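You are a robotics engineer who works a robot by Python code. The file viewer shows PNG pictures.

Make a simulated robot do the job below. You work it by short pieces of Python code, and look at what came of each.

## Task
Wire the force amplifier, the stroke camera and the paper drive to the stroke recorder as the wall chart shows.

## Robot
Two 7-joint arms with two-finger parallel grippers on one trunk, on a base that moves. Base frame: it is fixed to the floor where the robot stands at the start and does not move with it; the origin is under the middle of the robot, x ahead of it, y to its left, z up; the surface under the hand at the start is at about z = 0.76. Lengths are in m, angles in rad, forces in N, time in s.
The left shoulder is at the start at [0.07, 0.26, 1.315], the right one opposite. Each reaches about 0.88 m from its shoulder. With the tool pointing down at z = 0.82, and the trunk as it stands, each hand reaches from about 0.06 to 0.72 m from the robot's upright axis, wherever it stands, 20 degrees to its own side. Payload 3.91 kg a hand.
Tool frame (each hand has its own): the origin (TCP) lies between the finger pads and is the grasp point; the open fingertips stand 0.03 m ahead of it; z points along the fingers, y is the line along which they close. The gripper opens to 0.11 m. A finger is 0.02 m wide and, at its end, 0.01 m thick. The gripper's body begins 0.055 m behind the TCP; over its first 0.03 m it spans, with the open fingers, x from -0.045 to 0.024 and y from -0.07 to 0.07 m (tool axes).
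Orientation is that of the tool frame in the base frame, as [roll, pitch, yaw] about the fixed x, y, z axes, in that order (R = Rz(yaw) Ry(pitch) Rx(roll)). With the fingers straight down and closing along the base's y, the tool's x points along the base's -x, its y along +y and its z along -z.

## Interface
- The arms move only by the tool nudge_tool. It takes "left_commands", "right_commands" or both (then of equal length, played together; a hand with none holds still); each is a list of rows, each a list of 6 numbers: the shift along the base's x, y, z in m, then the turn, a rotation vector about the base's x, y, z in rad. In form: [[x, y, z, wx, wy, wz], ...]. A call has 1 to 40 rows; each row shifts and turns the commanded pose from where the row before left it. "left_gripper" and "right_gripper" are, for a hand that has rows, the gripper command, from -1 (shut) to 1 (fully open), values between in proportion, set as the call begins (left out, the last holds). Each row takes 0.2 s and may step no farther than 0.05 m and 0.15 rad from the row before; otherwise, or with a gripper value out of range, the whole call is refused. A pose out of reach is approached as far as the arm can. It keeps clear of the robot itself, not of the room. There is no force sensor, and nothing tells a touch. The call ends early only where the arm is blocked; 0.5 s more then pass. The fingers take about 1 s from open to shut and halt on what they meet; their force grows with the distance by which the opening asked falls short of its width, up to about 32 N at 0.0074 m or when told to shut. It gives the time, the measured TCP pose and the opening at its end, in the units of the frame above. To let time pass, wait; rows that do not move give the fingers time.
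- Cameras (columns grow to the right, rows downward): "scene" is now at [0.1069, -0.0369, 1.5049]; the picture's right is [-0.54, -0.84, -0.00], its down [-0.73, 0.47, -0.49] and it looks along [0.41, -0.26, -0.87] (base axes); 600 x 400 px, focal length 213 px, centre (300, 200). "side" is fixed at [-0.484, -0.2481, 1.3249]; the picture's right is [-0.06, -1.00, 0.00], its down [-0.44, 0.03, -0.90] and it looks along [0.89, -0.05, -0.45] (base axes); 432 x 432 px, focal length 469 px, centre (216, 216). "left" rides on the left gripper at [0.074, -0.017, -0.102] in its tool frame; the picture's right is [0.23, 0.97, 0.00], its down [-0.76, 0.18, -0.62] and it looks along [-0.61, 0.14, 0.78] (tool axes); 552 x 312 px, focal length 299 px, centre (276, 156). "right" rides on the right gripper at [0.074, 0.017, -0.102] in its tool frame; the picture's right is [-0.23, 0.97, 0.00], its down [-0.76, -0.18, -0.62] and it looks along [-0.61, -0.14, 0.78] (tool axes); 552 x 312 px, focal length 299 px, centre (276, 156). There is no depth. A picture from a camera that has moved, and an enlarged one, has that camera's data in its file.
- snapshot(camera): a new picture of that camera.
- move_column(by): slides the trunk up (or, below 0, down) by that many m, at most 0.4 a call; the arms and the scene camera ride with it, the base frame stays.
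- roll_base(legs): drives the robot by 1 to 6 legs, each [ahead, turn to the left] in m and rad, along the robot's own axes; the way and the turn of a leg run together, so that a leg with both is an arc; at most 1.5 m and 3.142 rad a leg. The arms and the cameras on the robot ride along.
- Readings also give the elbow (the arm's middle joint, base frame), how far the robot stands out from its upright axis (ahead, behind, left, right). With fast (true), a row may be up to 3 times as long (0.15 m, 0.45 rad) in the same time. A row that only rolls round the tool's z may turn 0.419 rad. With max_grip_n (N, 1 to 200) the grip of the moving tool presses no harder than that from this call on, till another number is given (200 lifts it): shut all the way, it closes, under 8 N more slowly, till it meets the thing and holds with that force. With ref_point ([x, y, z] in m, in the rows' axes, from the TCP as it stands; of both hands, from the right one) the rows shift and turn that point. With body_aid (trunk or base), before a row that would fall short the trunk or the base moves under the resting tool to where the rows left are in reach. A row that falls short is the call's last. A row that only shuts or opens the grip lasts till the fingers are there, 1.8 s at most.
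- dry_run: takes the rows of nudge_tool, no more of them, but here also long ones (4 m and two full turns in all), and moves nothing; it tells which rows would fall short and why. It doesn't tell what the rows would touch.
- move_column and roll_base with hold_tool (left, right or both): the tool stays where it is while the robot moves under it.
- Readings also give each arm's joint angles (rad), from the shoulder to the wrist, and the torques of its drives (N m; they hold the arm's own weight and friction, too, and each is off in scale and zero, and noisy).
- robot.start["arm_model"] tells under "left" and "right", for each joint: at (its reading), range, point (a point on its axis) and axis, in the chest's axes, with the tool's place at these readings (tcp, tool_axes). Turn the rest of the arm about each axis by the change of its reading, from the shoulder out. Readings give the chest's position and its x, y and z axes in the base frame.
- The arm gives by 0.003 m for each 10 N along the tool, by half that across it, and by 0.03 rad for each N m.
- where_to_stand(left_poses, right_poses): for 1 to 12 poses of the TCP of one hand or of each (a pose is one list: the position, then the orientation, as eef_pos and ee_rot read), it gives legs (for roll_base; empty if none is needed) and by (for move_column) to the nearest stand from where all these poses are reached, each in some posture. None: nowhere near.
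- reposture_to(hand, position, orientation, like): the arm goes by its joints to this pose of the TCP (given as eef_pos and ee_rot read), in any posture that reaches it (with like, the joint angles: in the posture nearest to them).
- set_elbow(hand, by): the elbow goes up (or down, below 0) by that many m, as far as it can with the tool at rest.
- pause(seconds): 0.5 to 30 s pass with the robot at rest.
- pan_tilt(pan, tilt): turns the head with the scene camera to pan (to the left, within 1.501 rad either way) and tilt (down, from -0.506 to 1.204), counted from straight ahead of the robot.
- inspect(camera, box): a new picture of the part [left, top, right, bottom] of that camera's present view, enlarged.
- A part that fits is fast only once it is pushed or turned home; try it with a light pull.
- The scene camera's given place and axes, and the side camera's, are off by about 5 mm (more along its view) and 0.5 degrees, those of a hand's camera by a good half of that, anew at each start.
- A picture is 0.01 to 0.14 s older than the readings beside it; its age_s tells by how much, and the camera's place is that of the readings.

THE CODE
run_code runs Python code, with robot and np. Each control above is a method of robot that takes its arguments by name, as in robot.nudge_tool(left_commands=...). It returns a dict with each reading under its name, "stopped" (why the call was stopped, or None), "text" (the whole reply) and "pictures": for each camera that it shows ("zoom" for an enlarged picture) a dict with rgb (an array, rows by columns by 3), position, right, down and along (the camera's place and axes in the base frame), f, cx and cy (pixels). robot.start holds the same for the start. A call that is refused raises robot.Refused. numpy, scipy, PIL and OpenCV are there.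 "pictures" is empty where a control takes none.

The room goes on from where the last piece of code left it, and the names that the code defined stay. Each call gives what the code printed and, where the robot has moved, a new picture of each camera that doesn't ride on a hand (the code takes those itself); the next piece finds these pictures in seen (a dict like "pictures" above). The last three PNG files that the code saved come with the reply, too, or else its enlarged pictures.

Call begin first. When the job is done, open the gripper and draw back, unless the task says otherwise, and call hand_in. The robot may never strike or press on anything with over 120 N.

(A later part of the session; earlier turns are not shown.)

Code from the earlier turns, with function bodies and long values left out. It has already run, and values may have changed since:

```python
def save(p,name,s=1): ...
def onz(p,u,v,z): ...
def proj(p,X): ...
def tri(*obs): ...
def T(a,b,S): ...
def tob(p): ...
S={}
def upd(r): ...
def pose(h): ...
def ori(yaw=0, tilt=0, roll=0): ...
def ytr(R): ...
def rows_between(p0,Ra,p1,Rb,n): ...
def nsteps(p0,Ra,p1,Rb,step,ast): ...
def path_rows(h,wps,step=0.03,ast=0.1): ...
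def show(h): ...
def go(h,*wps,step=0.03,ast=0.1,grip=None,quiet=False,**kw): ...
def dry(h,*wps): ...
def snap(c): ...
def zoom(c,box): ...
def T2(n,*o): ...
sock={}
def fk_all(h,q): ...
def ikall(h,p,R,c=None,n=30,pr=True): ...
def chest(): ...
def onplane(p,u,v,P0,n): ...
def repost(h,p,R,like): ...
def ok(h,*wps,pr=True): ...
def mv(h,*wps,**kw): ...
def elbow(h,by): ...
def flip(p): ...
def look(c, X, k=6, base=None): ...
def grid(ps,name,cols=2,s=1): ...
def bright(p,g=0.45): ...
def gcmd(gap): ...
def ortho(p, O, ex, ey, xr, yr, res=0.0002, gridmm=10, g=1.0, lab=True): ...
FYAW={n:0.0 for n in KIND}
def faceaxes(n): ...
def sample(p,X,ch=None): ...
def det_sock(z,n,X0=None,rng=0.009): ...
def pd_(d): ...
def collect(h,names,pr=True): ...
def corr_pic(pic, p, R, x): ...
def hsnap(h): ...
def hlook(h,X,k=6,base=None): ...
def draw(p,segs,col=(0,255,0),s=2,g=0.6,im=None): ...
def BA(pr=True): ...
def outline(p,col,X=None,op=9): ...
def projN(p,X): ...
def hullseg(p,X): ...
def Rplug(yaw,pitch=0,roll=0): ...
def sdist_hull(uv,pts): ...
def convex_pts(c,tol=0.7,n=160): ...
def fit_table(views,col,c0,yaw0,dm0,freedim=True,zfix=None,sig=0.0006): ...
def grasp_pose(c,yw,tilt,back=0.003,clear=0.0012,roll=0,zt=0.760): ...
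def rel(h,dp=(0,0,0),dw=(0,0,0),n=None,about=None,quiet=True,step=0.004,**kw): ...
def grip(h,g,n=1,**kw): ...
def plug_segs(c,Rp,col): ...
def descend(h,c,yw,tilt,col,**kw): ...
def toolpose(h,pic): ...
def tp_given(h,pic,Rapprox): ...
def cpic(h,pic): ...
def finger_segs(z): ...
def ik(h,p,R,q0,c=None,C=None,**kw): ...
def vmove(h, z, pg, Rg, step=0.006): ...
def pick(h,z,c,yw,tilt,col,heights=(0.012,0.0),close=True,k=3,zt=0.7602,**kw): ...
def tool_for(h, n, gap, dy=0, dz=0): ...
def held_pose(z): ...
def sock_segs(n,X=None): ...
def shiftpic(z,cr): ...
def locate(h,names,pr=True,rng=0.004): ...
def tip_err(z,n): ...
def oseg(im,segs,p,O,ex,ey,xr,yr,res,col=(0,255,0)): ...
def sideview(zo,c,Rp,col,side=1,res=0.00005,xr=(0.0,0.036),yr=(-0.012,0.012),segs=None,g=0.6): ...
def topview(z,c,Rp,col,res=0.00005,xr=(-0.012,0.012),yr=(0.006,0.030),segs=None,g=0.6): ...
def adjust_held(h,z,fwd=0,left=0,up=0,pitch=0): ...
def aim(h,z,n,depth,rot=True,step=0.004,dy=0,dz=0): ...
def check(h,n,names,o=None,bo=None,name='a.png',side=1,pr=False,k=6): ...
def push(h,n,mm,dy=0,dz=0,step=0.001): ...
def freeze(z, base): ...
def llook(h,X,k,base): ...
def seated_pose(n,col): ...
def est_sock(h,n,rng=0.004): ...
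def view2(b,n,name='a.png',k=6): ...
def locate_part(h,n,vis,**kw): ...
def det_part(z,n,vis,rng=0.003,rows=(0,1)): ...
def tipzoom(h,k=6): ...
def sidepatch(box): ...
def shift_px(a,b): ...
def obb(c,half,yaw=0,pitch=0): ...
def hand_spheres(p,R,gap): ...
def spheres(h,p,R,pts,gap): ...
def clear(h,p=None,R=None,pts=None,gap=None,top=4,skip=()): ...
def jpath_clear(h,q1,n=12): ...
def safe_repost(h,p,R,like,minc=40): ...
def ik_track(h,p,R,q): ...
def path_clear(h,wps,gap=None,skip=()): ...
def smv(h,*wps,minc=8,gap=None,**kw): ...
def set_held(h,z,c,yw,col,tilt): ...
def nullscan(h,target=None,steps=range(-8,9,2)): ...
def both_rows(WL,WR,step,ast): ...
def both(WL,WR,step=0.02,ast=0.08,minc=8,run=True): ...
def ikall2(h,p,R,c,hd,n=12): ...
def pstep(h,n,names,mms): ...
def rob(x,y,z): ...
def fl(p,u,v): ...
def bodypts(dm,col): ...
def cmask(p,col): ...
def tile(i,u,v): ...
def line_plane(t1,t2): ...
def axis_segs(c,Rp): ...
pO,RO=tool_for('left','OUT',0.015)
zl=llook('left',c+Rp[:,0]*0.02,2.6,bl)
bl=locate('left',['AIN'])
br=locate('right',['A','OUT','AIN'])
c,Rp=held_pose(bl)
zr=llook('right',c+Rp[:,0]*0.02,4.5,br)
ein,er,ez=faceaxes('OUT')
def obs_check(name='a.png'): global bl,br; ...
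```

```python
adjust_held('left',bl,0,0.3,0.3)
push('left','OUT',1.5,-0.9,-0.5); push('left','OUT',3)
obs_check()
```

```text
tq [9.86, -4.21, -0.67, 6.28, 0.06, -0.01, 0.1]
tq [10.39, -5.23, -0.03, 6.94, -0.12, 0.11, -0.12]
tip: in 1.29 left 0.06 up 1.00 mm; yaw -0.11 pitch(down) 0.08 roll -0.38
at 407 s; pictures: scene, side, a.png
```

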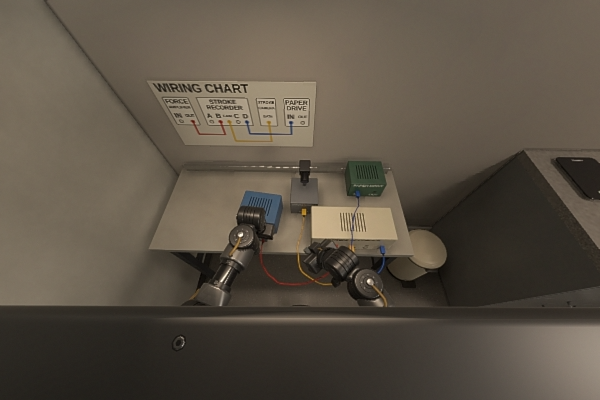

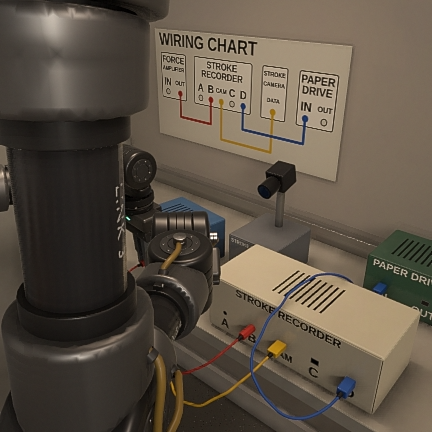

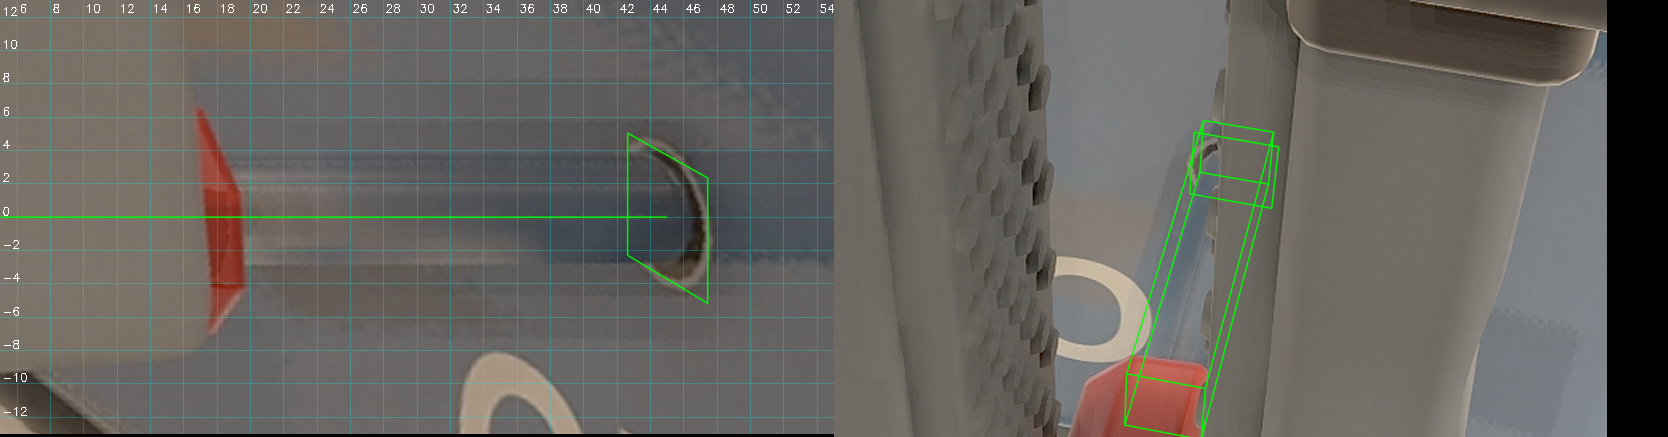

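```python
push('left','OUT',3,0,-0.3)
for mm in[4,5,5,5,4]:
    bl=pstep('left','OUT',['AIN'],[mm]); tq=S['left_joint torques']
    if np.hypot(tq[4],tq[5])>2.6: break
obs_check(); br=locate('right',['A','AIN'])
```

```text
tq [10.81, -5.21, -0.03, 6.74, -0.18, 0.13, 0.02]
tq [11.24, -4.89, -0.21, 6.8, -0.07, 0.08, -0.06]
tip: in 9.28 left 0.62 up -0.04 mm; yaw -0.09 pitch(down) 0.08 roll -0.47
     depth if level 9.24 cam shift [0.1725 0.4614 0.1073]
tq [13.08, -4.91, -0.15, 6.67, -0.07, 0.72, 0.01]
tip: in 12.19 left 0.54 up 0.08 mm; yaw -0.01 pitch(down) 0.22 roll -0.40
     depth if level 12.28 cam shift [-0.2666  1.5487  0.2408]
tq [13.07, -6.68, -0.84, 7.24, -0.21, 0.73, 0.0]
tip: in 17.79 left 0.25 up 0.48 mm; yaw 0.51 pitch(down) 0.47 roll 0.06
     depth if level 18.23 cam shift [-0.8462  1.2774 -0.6341]
tq [16.77, -6.39, 0.59, 8.16, -0.16, 1.81, 0.0]
tip: in 19.71 left 0.19 up 0.48 mm; yaw 0.23 pitch(down) 0.75 roll 0.06
     depth if level 20.14 cam shift [ 0.2884 -0.3478 -0.5122]
tq [16.86, -6.1, 0.26, 8.3, -0.17, 1.78, -0.03]
tip: in 24.01 left 0.10 up 0.55 mm; yaw 0.39 pitch(down) 0.80 roll 0.11
     depth if level 24.49 cam shift [-0.4366  0.9402 -0.5191]
tip: in 24.01 left 0.10 up 0.55 mm; yaw 0.39 pitch(down) 0.80 roll 0.11
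    A True [ 0.0065 -0.9107 -1.1802] w 7.40 h 7.40 rms 0.037
    AIN False [-0.4448 -3.4436 -1.4269] w 7.55 h 7.55 rms 0.379
right cam shift [ 0.1622  0.8599  0.9555  0.3309 -0.4529  0.3514] n 1 chi 1.1
at 414 s; pictures: scene, side, a.png
```

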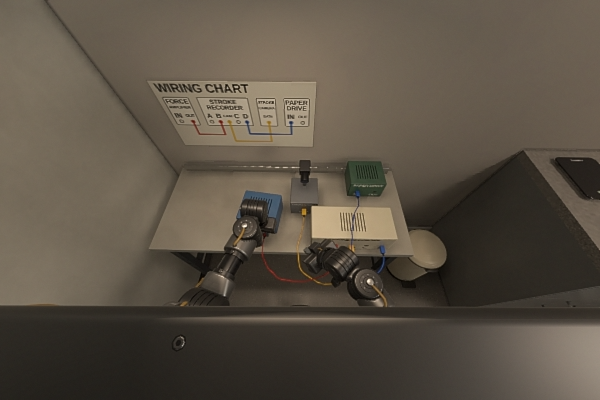

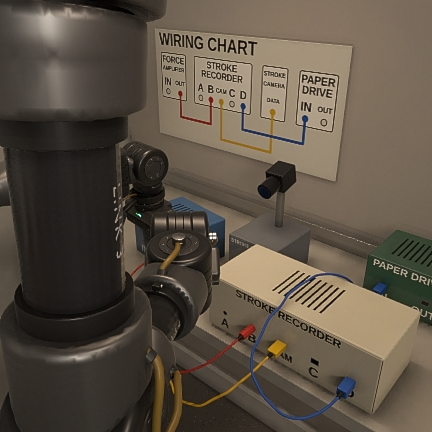

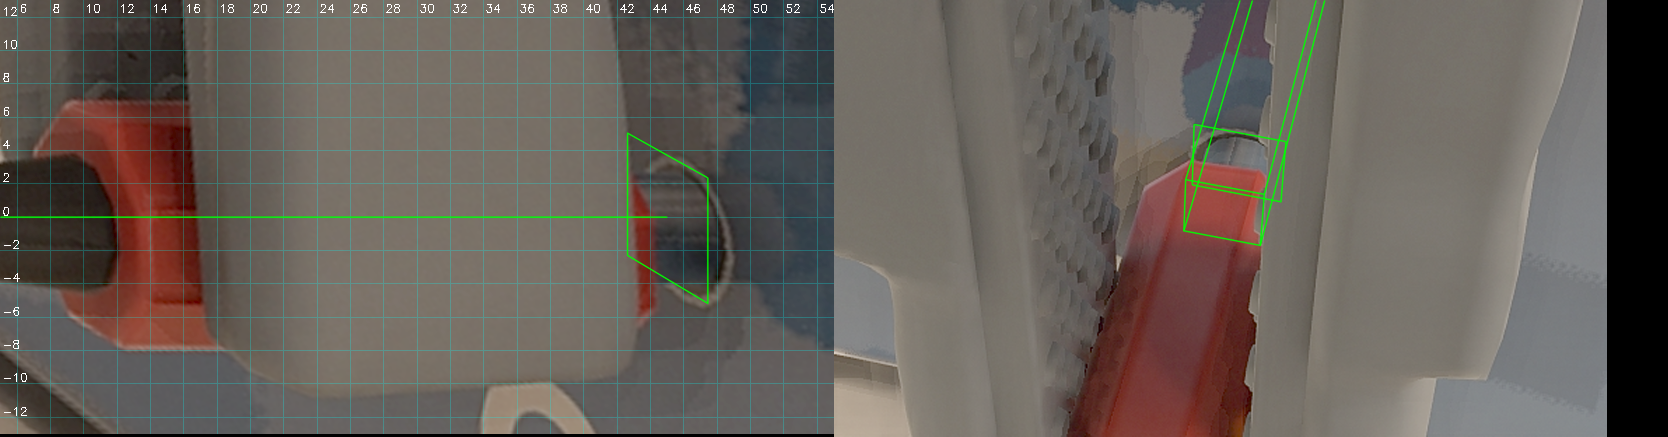

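```python
for mm in[2.5,2,2,1.5,1.5]:
    bl=pstep('left','OUT',['AIN'],[mm]); tq=S['left_joint torques']
    if np.hypot(tq[4],tq[5])>3.1: break
obs_check()
```

```text
tq [15.58, -5.56, -0.02, 7.54, -0.04, 1.71, 0.05]
tip: in 27.14 left 0.65 up -0.12 mm; yaw 0.29 pitch(down) 0.65 roll 0.02
     depth if level 27.04 cam shift [-0.0372  0.4603 -0.1069]
tq [16.9, -5.52, -0.3, 7.89, -0.13, 1.67, -0.02]
tip: in 28.27 left 0.67 up -0.15 mm; yaw 0.31 pitch(down) 0.77 roll 0.02
     depth if level 28.14 cam shift [-0.1436  0.4729 -0.2648]
tq [16.84, -5.83, 0.56, 8.4, -0.07, 1.85, 0.01]
tip: in 30.75 left 0.68 up -0.21 mm; yaw 0.28 pitch(down) 0.79 roll 0.05
     depth if level 30.59 cam shift [-0.9049  0.3054 -0.9916]
tq [18.68, -6.58, 0.34, 8.82, -0.03, 2.22, 0.05]
tip: in 30.97 left 0.64 up -0.19 mm; yaw 0.29 pitch(down) 0.82 roll 0.07
     depth if level 30.81 cam shift [-0.84    0.2403 -1.005 ]
tq [20.51, -6.29, -0.34, 9.8, -0.12, 2.94, 0.04]
tip: in 31.16 left 0.74 up -0.33 mm; yaw 0.40 pitch(down) 1.00 roll 0.09
     depth if level 30.89 cam shift [0.5071 0.6162 0.3445]
tip: in 31.17 left 0.75 up -0.35 mm; yaw 0.40 pitch(down) 1.00 roll 0.09
at 417 s; pictures: scene, side, a.png
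```

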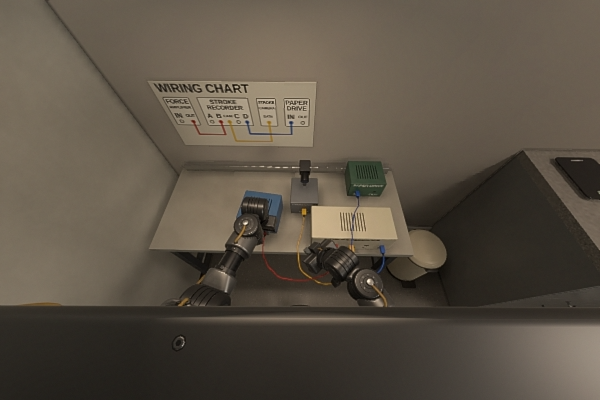

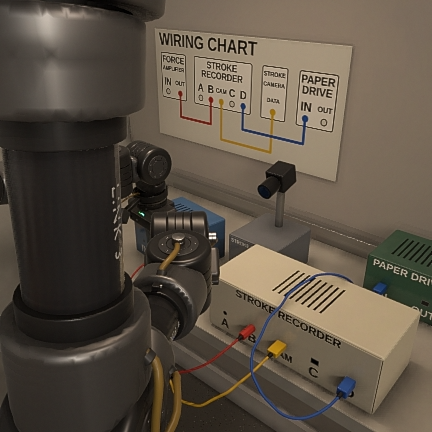

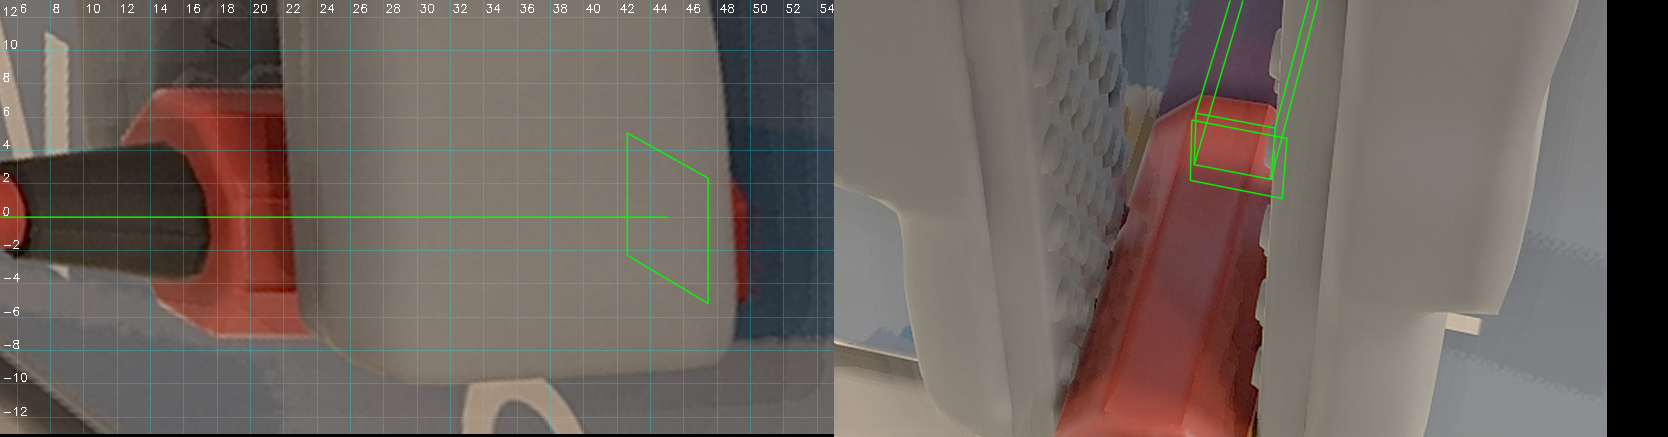

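```python
bl=pstep('left','OUT',['AIN'],[-6.3,-2,1.8])
grip('left',gcmd(0.028),n=3)
rel('left',(-0.005,0,0.02),step=0.005); rel('left',(-0.015,0.004,0.03),step=0.008,quiet=False)
bl=locate('left',['AIN']); br=locate('right',['A','AIN']); c,Rp=seated_pose('OUT','r')
grid([draw(llook('right',c,6,br),plug_segs(c,Rp,'r')[:12],s=1.4),draw(llook('left',c,3,bl),plug_segs(c,Rp,'r')[:12],s=1.4)],'a.png')
```

```text
tq [13.14, -5.41, -0.02, 7.97, -0.13, 0.76, 0.06]
tip: in 30.73 left 0.42 up 0.21 mm; yaw 0.33 pitch(down) 0.57 roll 0.02
     depth if level 30.90 cam shift [-0.4206 -0.3721 -1.2608]
tq [11.18, -4.49, -1.28, 6.6, -0.11, -0.26, 0.07]
tip: in 30.86 left 0.48 up 0.28 mm; yaw 0.32 pitch(down) 0.11 roll -0.02
     depth if level 31.09 cam shift [-0.5587  0.9069 -0.3365]
tq [11.88, -5.33, -0.25, 6.89, -0.19, 0.14, 0.05]
tip: in 30.83 left 0.47 up 0.28 mm; yaw 0.30 pitch(down) 0.13 roll -0.03
     depth if level 31.07 cam shift [-0.5269  0.9579 -0.2735]
left gap 0.0285
left [0.3648 0.1391 0.8809] [-7.06  4.35  0.03] gap 0.0285 q [ 0.14 -0.01 -0.37  1.62  0.21 -1.68  0.01] elbow [0.05 0.23 1.04]
    AIN True [-0.0577 -0.4468  0.1511] w 7.49 h 7.49 rms 0.041
left cam shift [ 0.0785  0.4024 -0.1675  0.157   0.0242  0.1317] n 1 chi 0.8
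    A True [ 0.0002 -0.0271 -0.3084] w 7.45 h 7.45 rms 0.043
    AIN True [-0.0643 -0.4981  0.3137] w 7.41 h 7.41 rms 0.047
right cam shift [ 0.1904  0.03    0.2529 -1.177   0.1269  1.0024] n 2 chi 0.8
at 424 s; pictures: scene, side, a.png
```

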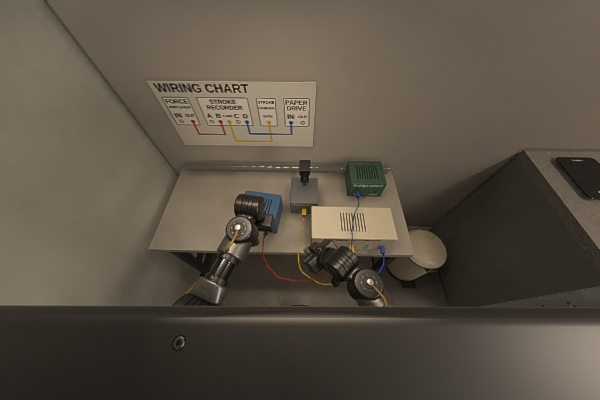

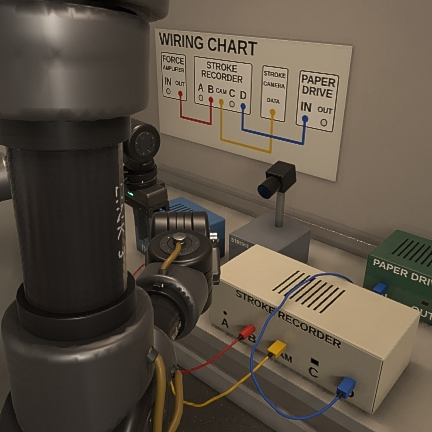

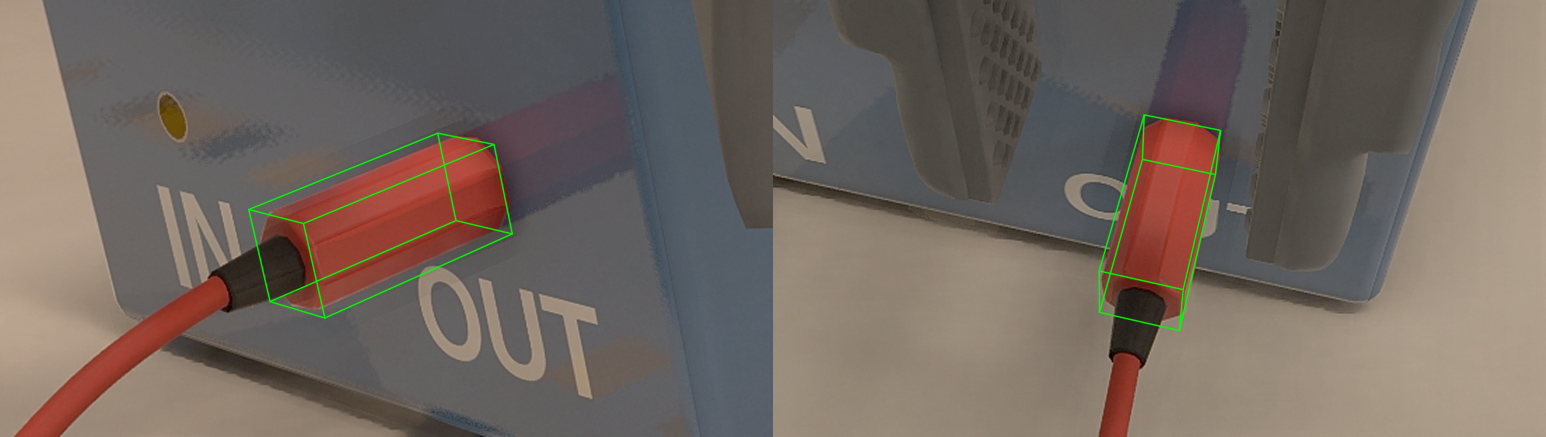

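```python
smv('left',([0.34,0.18,0.95],ori(-5,18)),([0.34,0.30,1.02],ori(0,35)))
smv('right',([0.29,-0.06,0.96],ori(35,35)),([0.33,-0.22,1.02],ori(10,38)),([0.33,-0.36,1.04],ori(0,38)))
upd(robot.nudge_tool(left_commands=[[0.]*6]*6,right_commands=[[0.]*6]*6,left_gripper=1.0,right_gripper=1.0))
upd(robot.pause(seconds=5)); show('left'); show('right')
z=zoom('scene',[220,150,410,300]); save(bright(z,0.7),'a.png',2)
ims=[]
bs=snap('scene'); bd=snap('side')
for n,col in[('OUT','r'),('B','r'),('DATA','y'),('CAM','y'),('PIN','b'),('D','b')]:
    c,Rp=seated_pose(n,col); u,v=proj(bs,c); zz=zoom('scene',[u-30,v-20,u+30,v+20]); ims.append(bright(zz,0.7))
grid(ims,'b.png',3,0.85)
save(bright(snap('side'),0.7),'c.png',2)
```

```text
clear [('fing/amp', 32), ('body/amp', 95), ('flange/amp', 127)]
left [0.3403 0.2999 1.0206] [-0.42 34.95 -0.17] gap 0.0285 q [-0.05 -0.13  0.14  2.25  0.6  -1.58 -0.82] elbow [-0.02  0.19  1.04]
  clear [('fing/rec', 32), ('body/rec', 74), ('flange/rec', 120)]
right [ 0.3295 -0.3608  1.0402] [-0.29 38.33  0.3 ] gap 0.0 q [-0.1   0.1  -0.02  2.36  1.14 -1.62 -1.03] elbow [-0.02 -0.32  1.04]
left [0.3401 0.3002 1.0209] [-0.24 34.95 -0.07] gap 0.1097 q [-0.06 -0.13  0.13  2.25  0.59 -1.58 -0.8 ] elbow [-0.02  0.2   1.04]
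right [ 0.3294 -0.3603  1.0403] [-0.14 38.16  0.21] gap 0.1099 q [-0.1   0.11 -0.02  2.36  1.14 -1.62 -1.02] elbow [-0.02 -0.32  1.04]
at 439 s; pictures: scene, side, a.png, b.png, c.png
```

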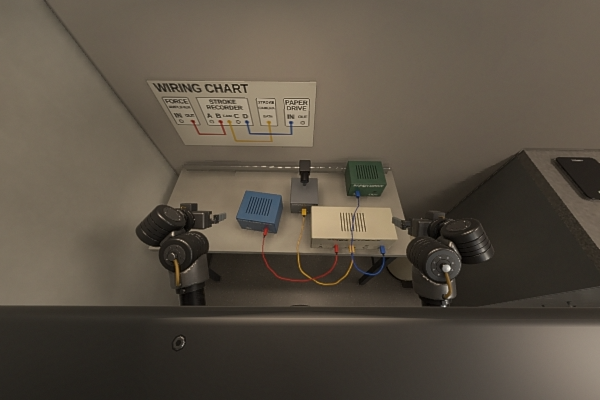

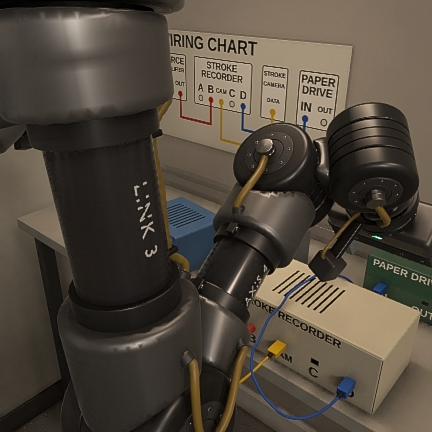

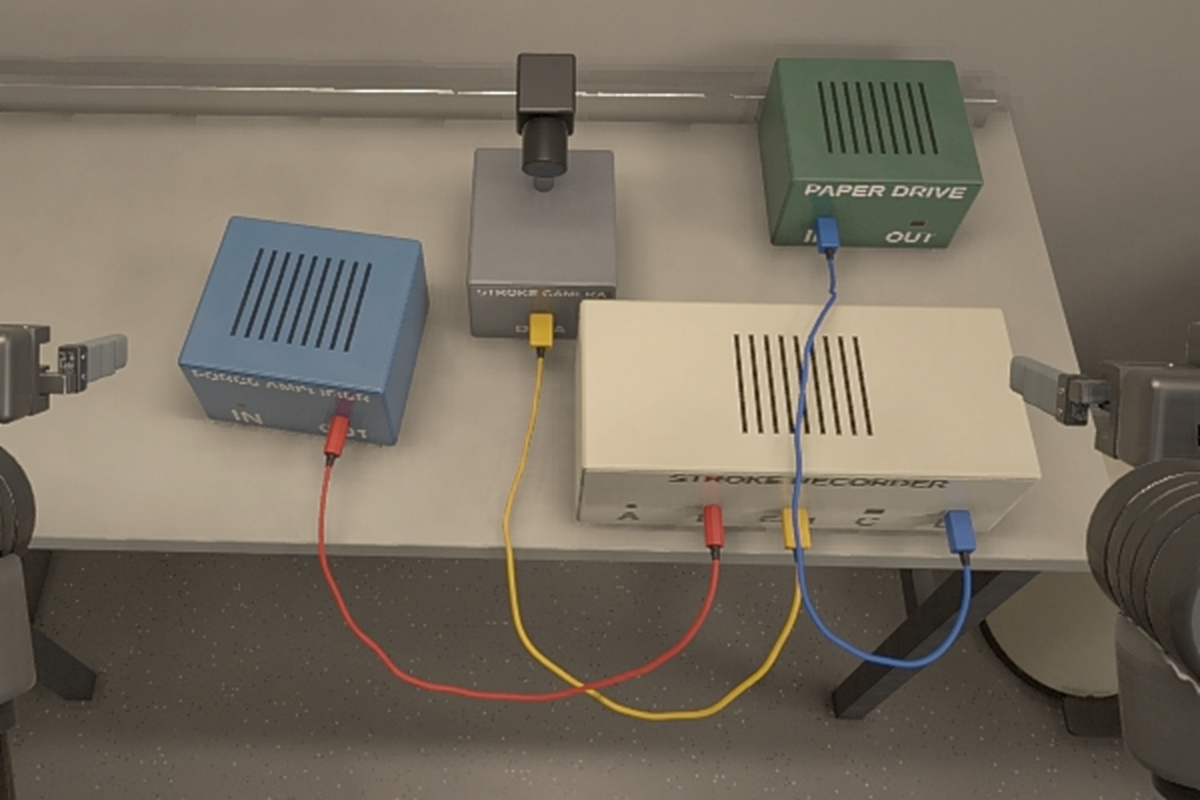

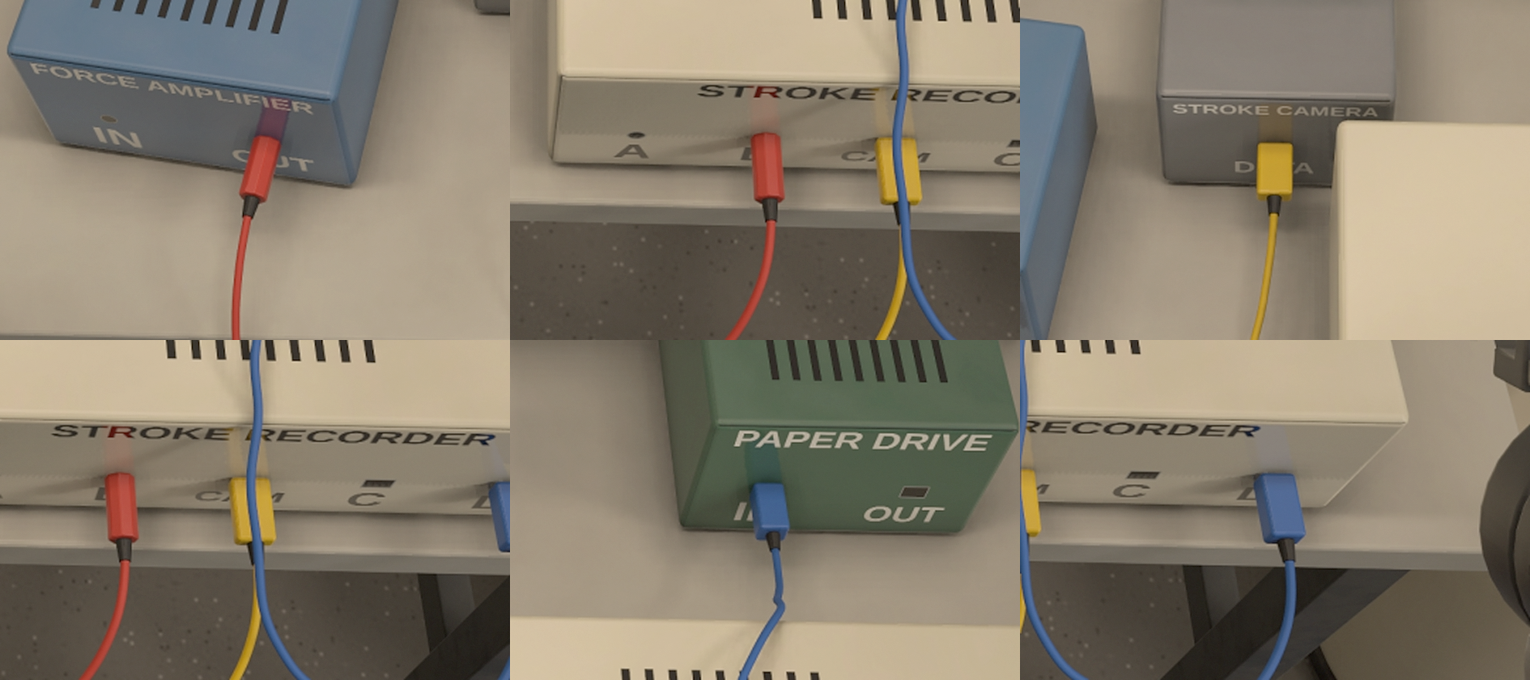

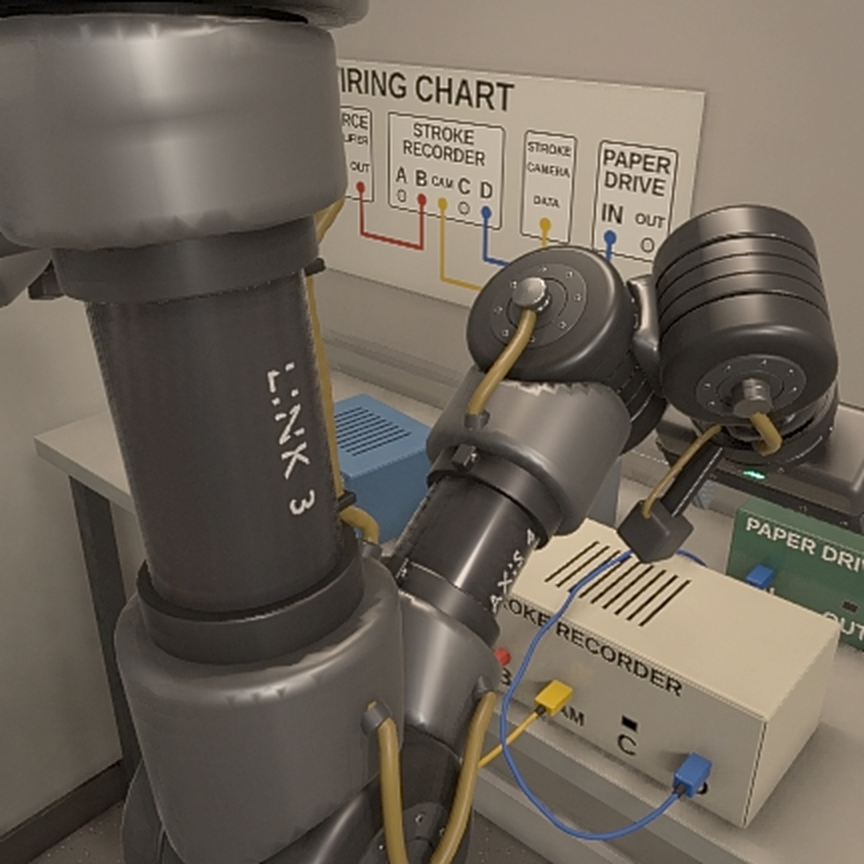

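Request:
hand_in()

```text
Handed in.
```

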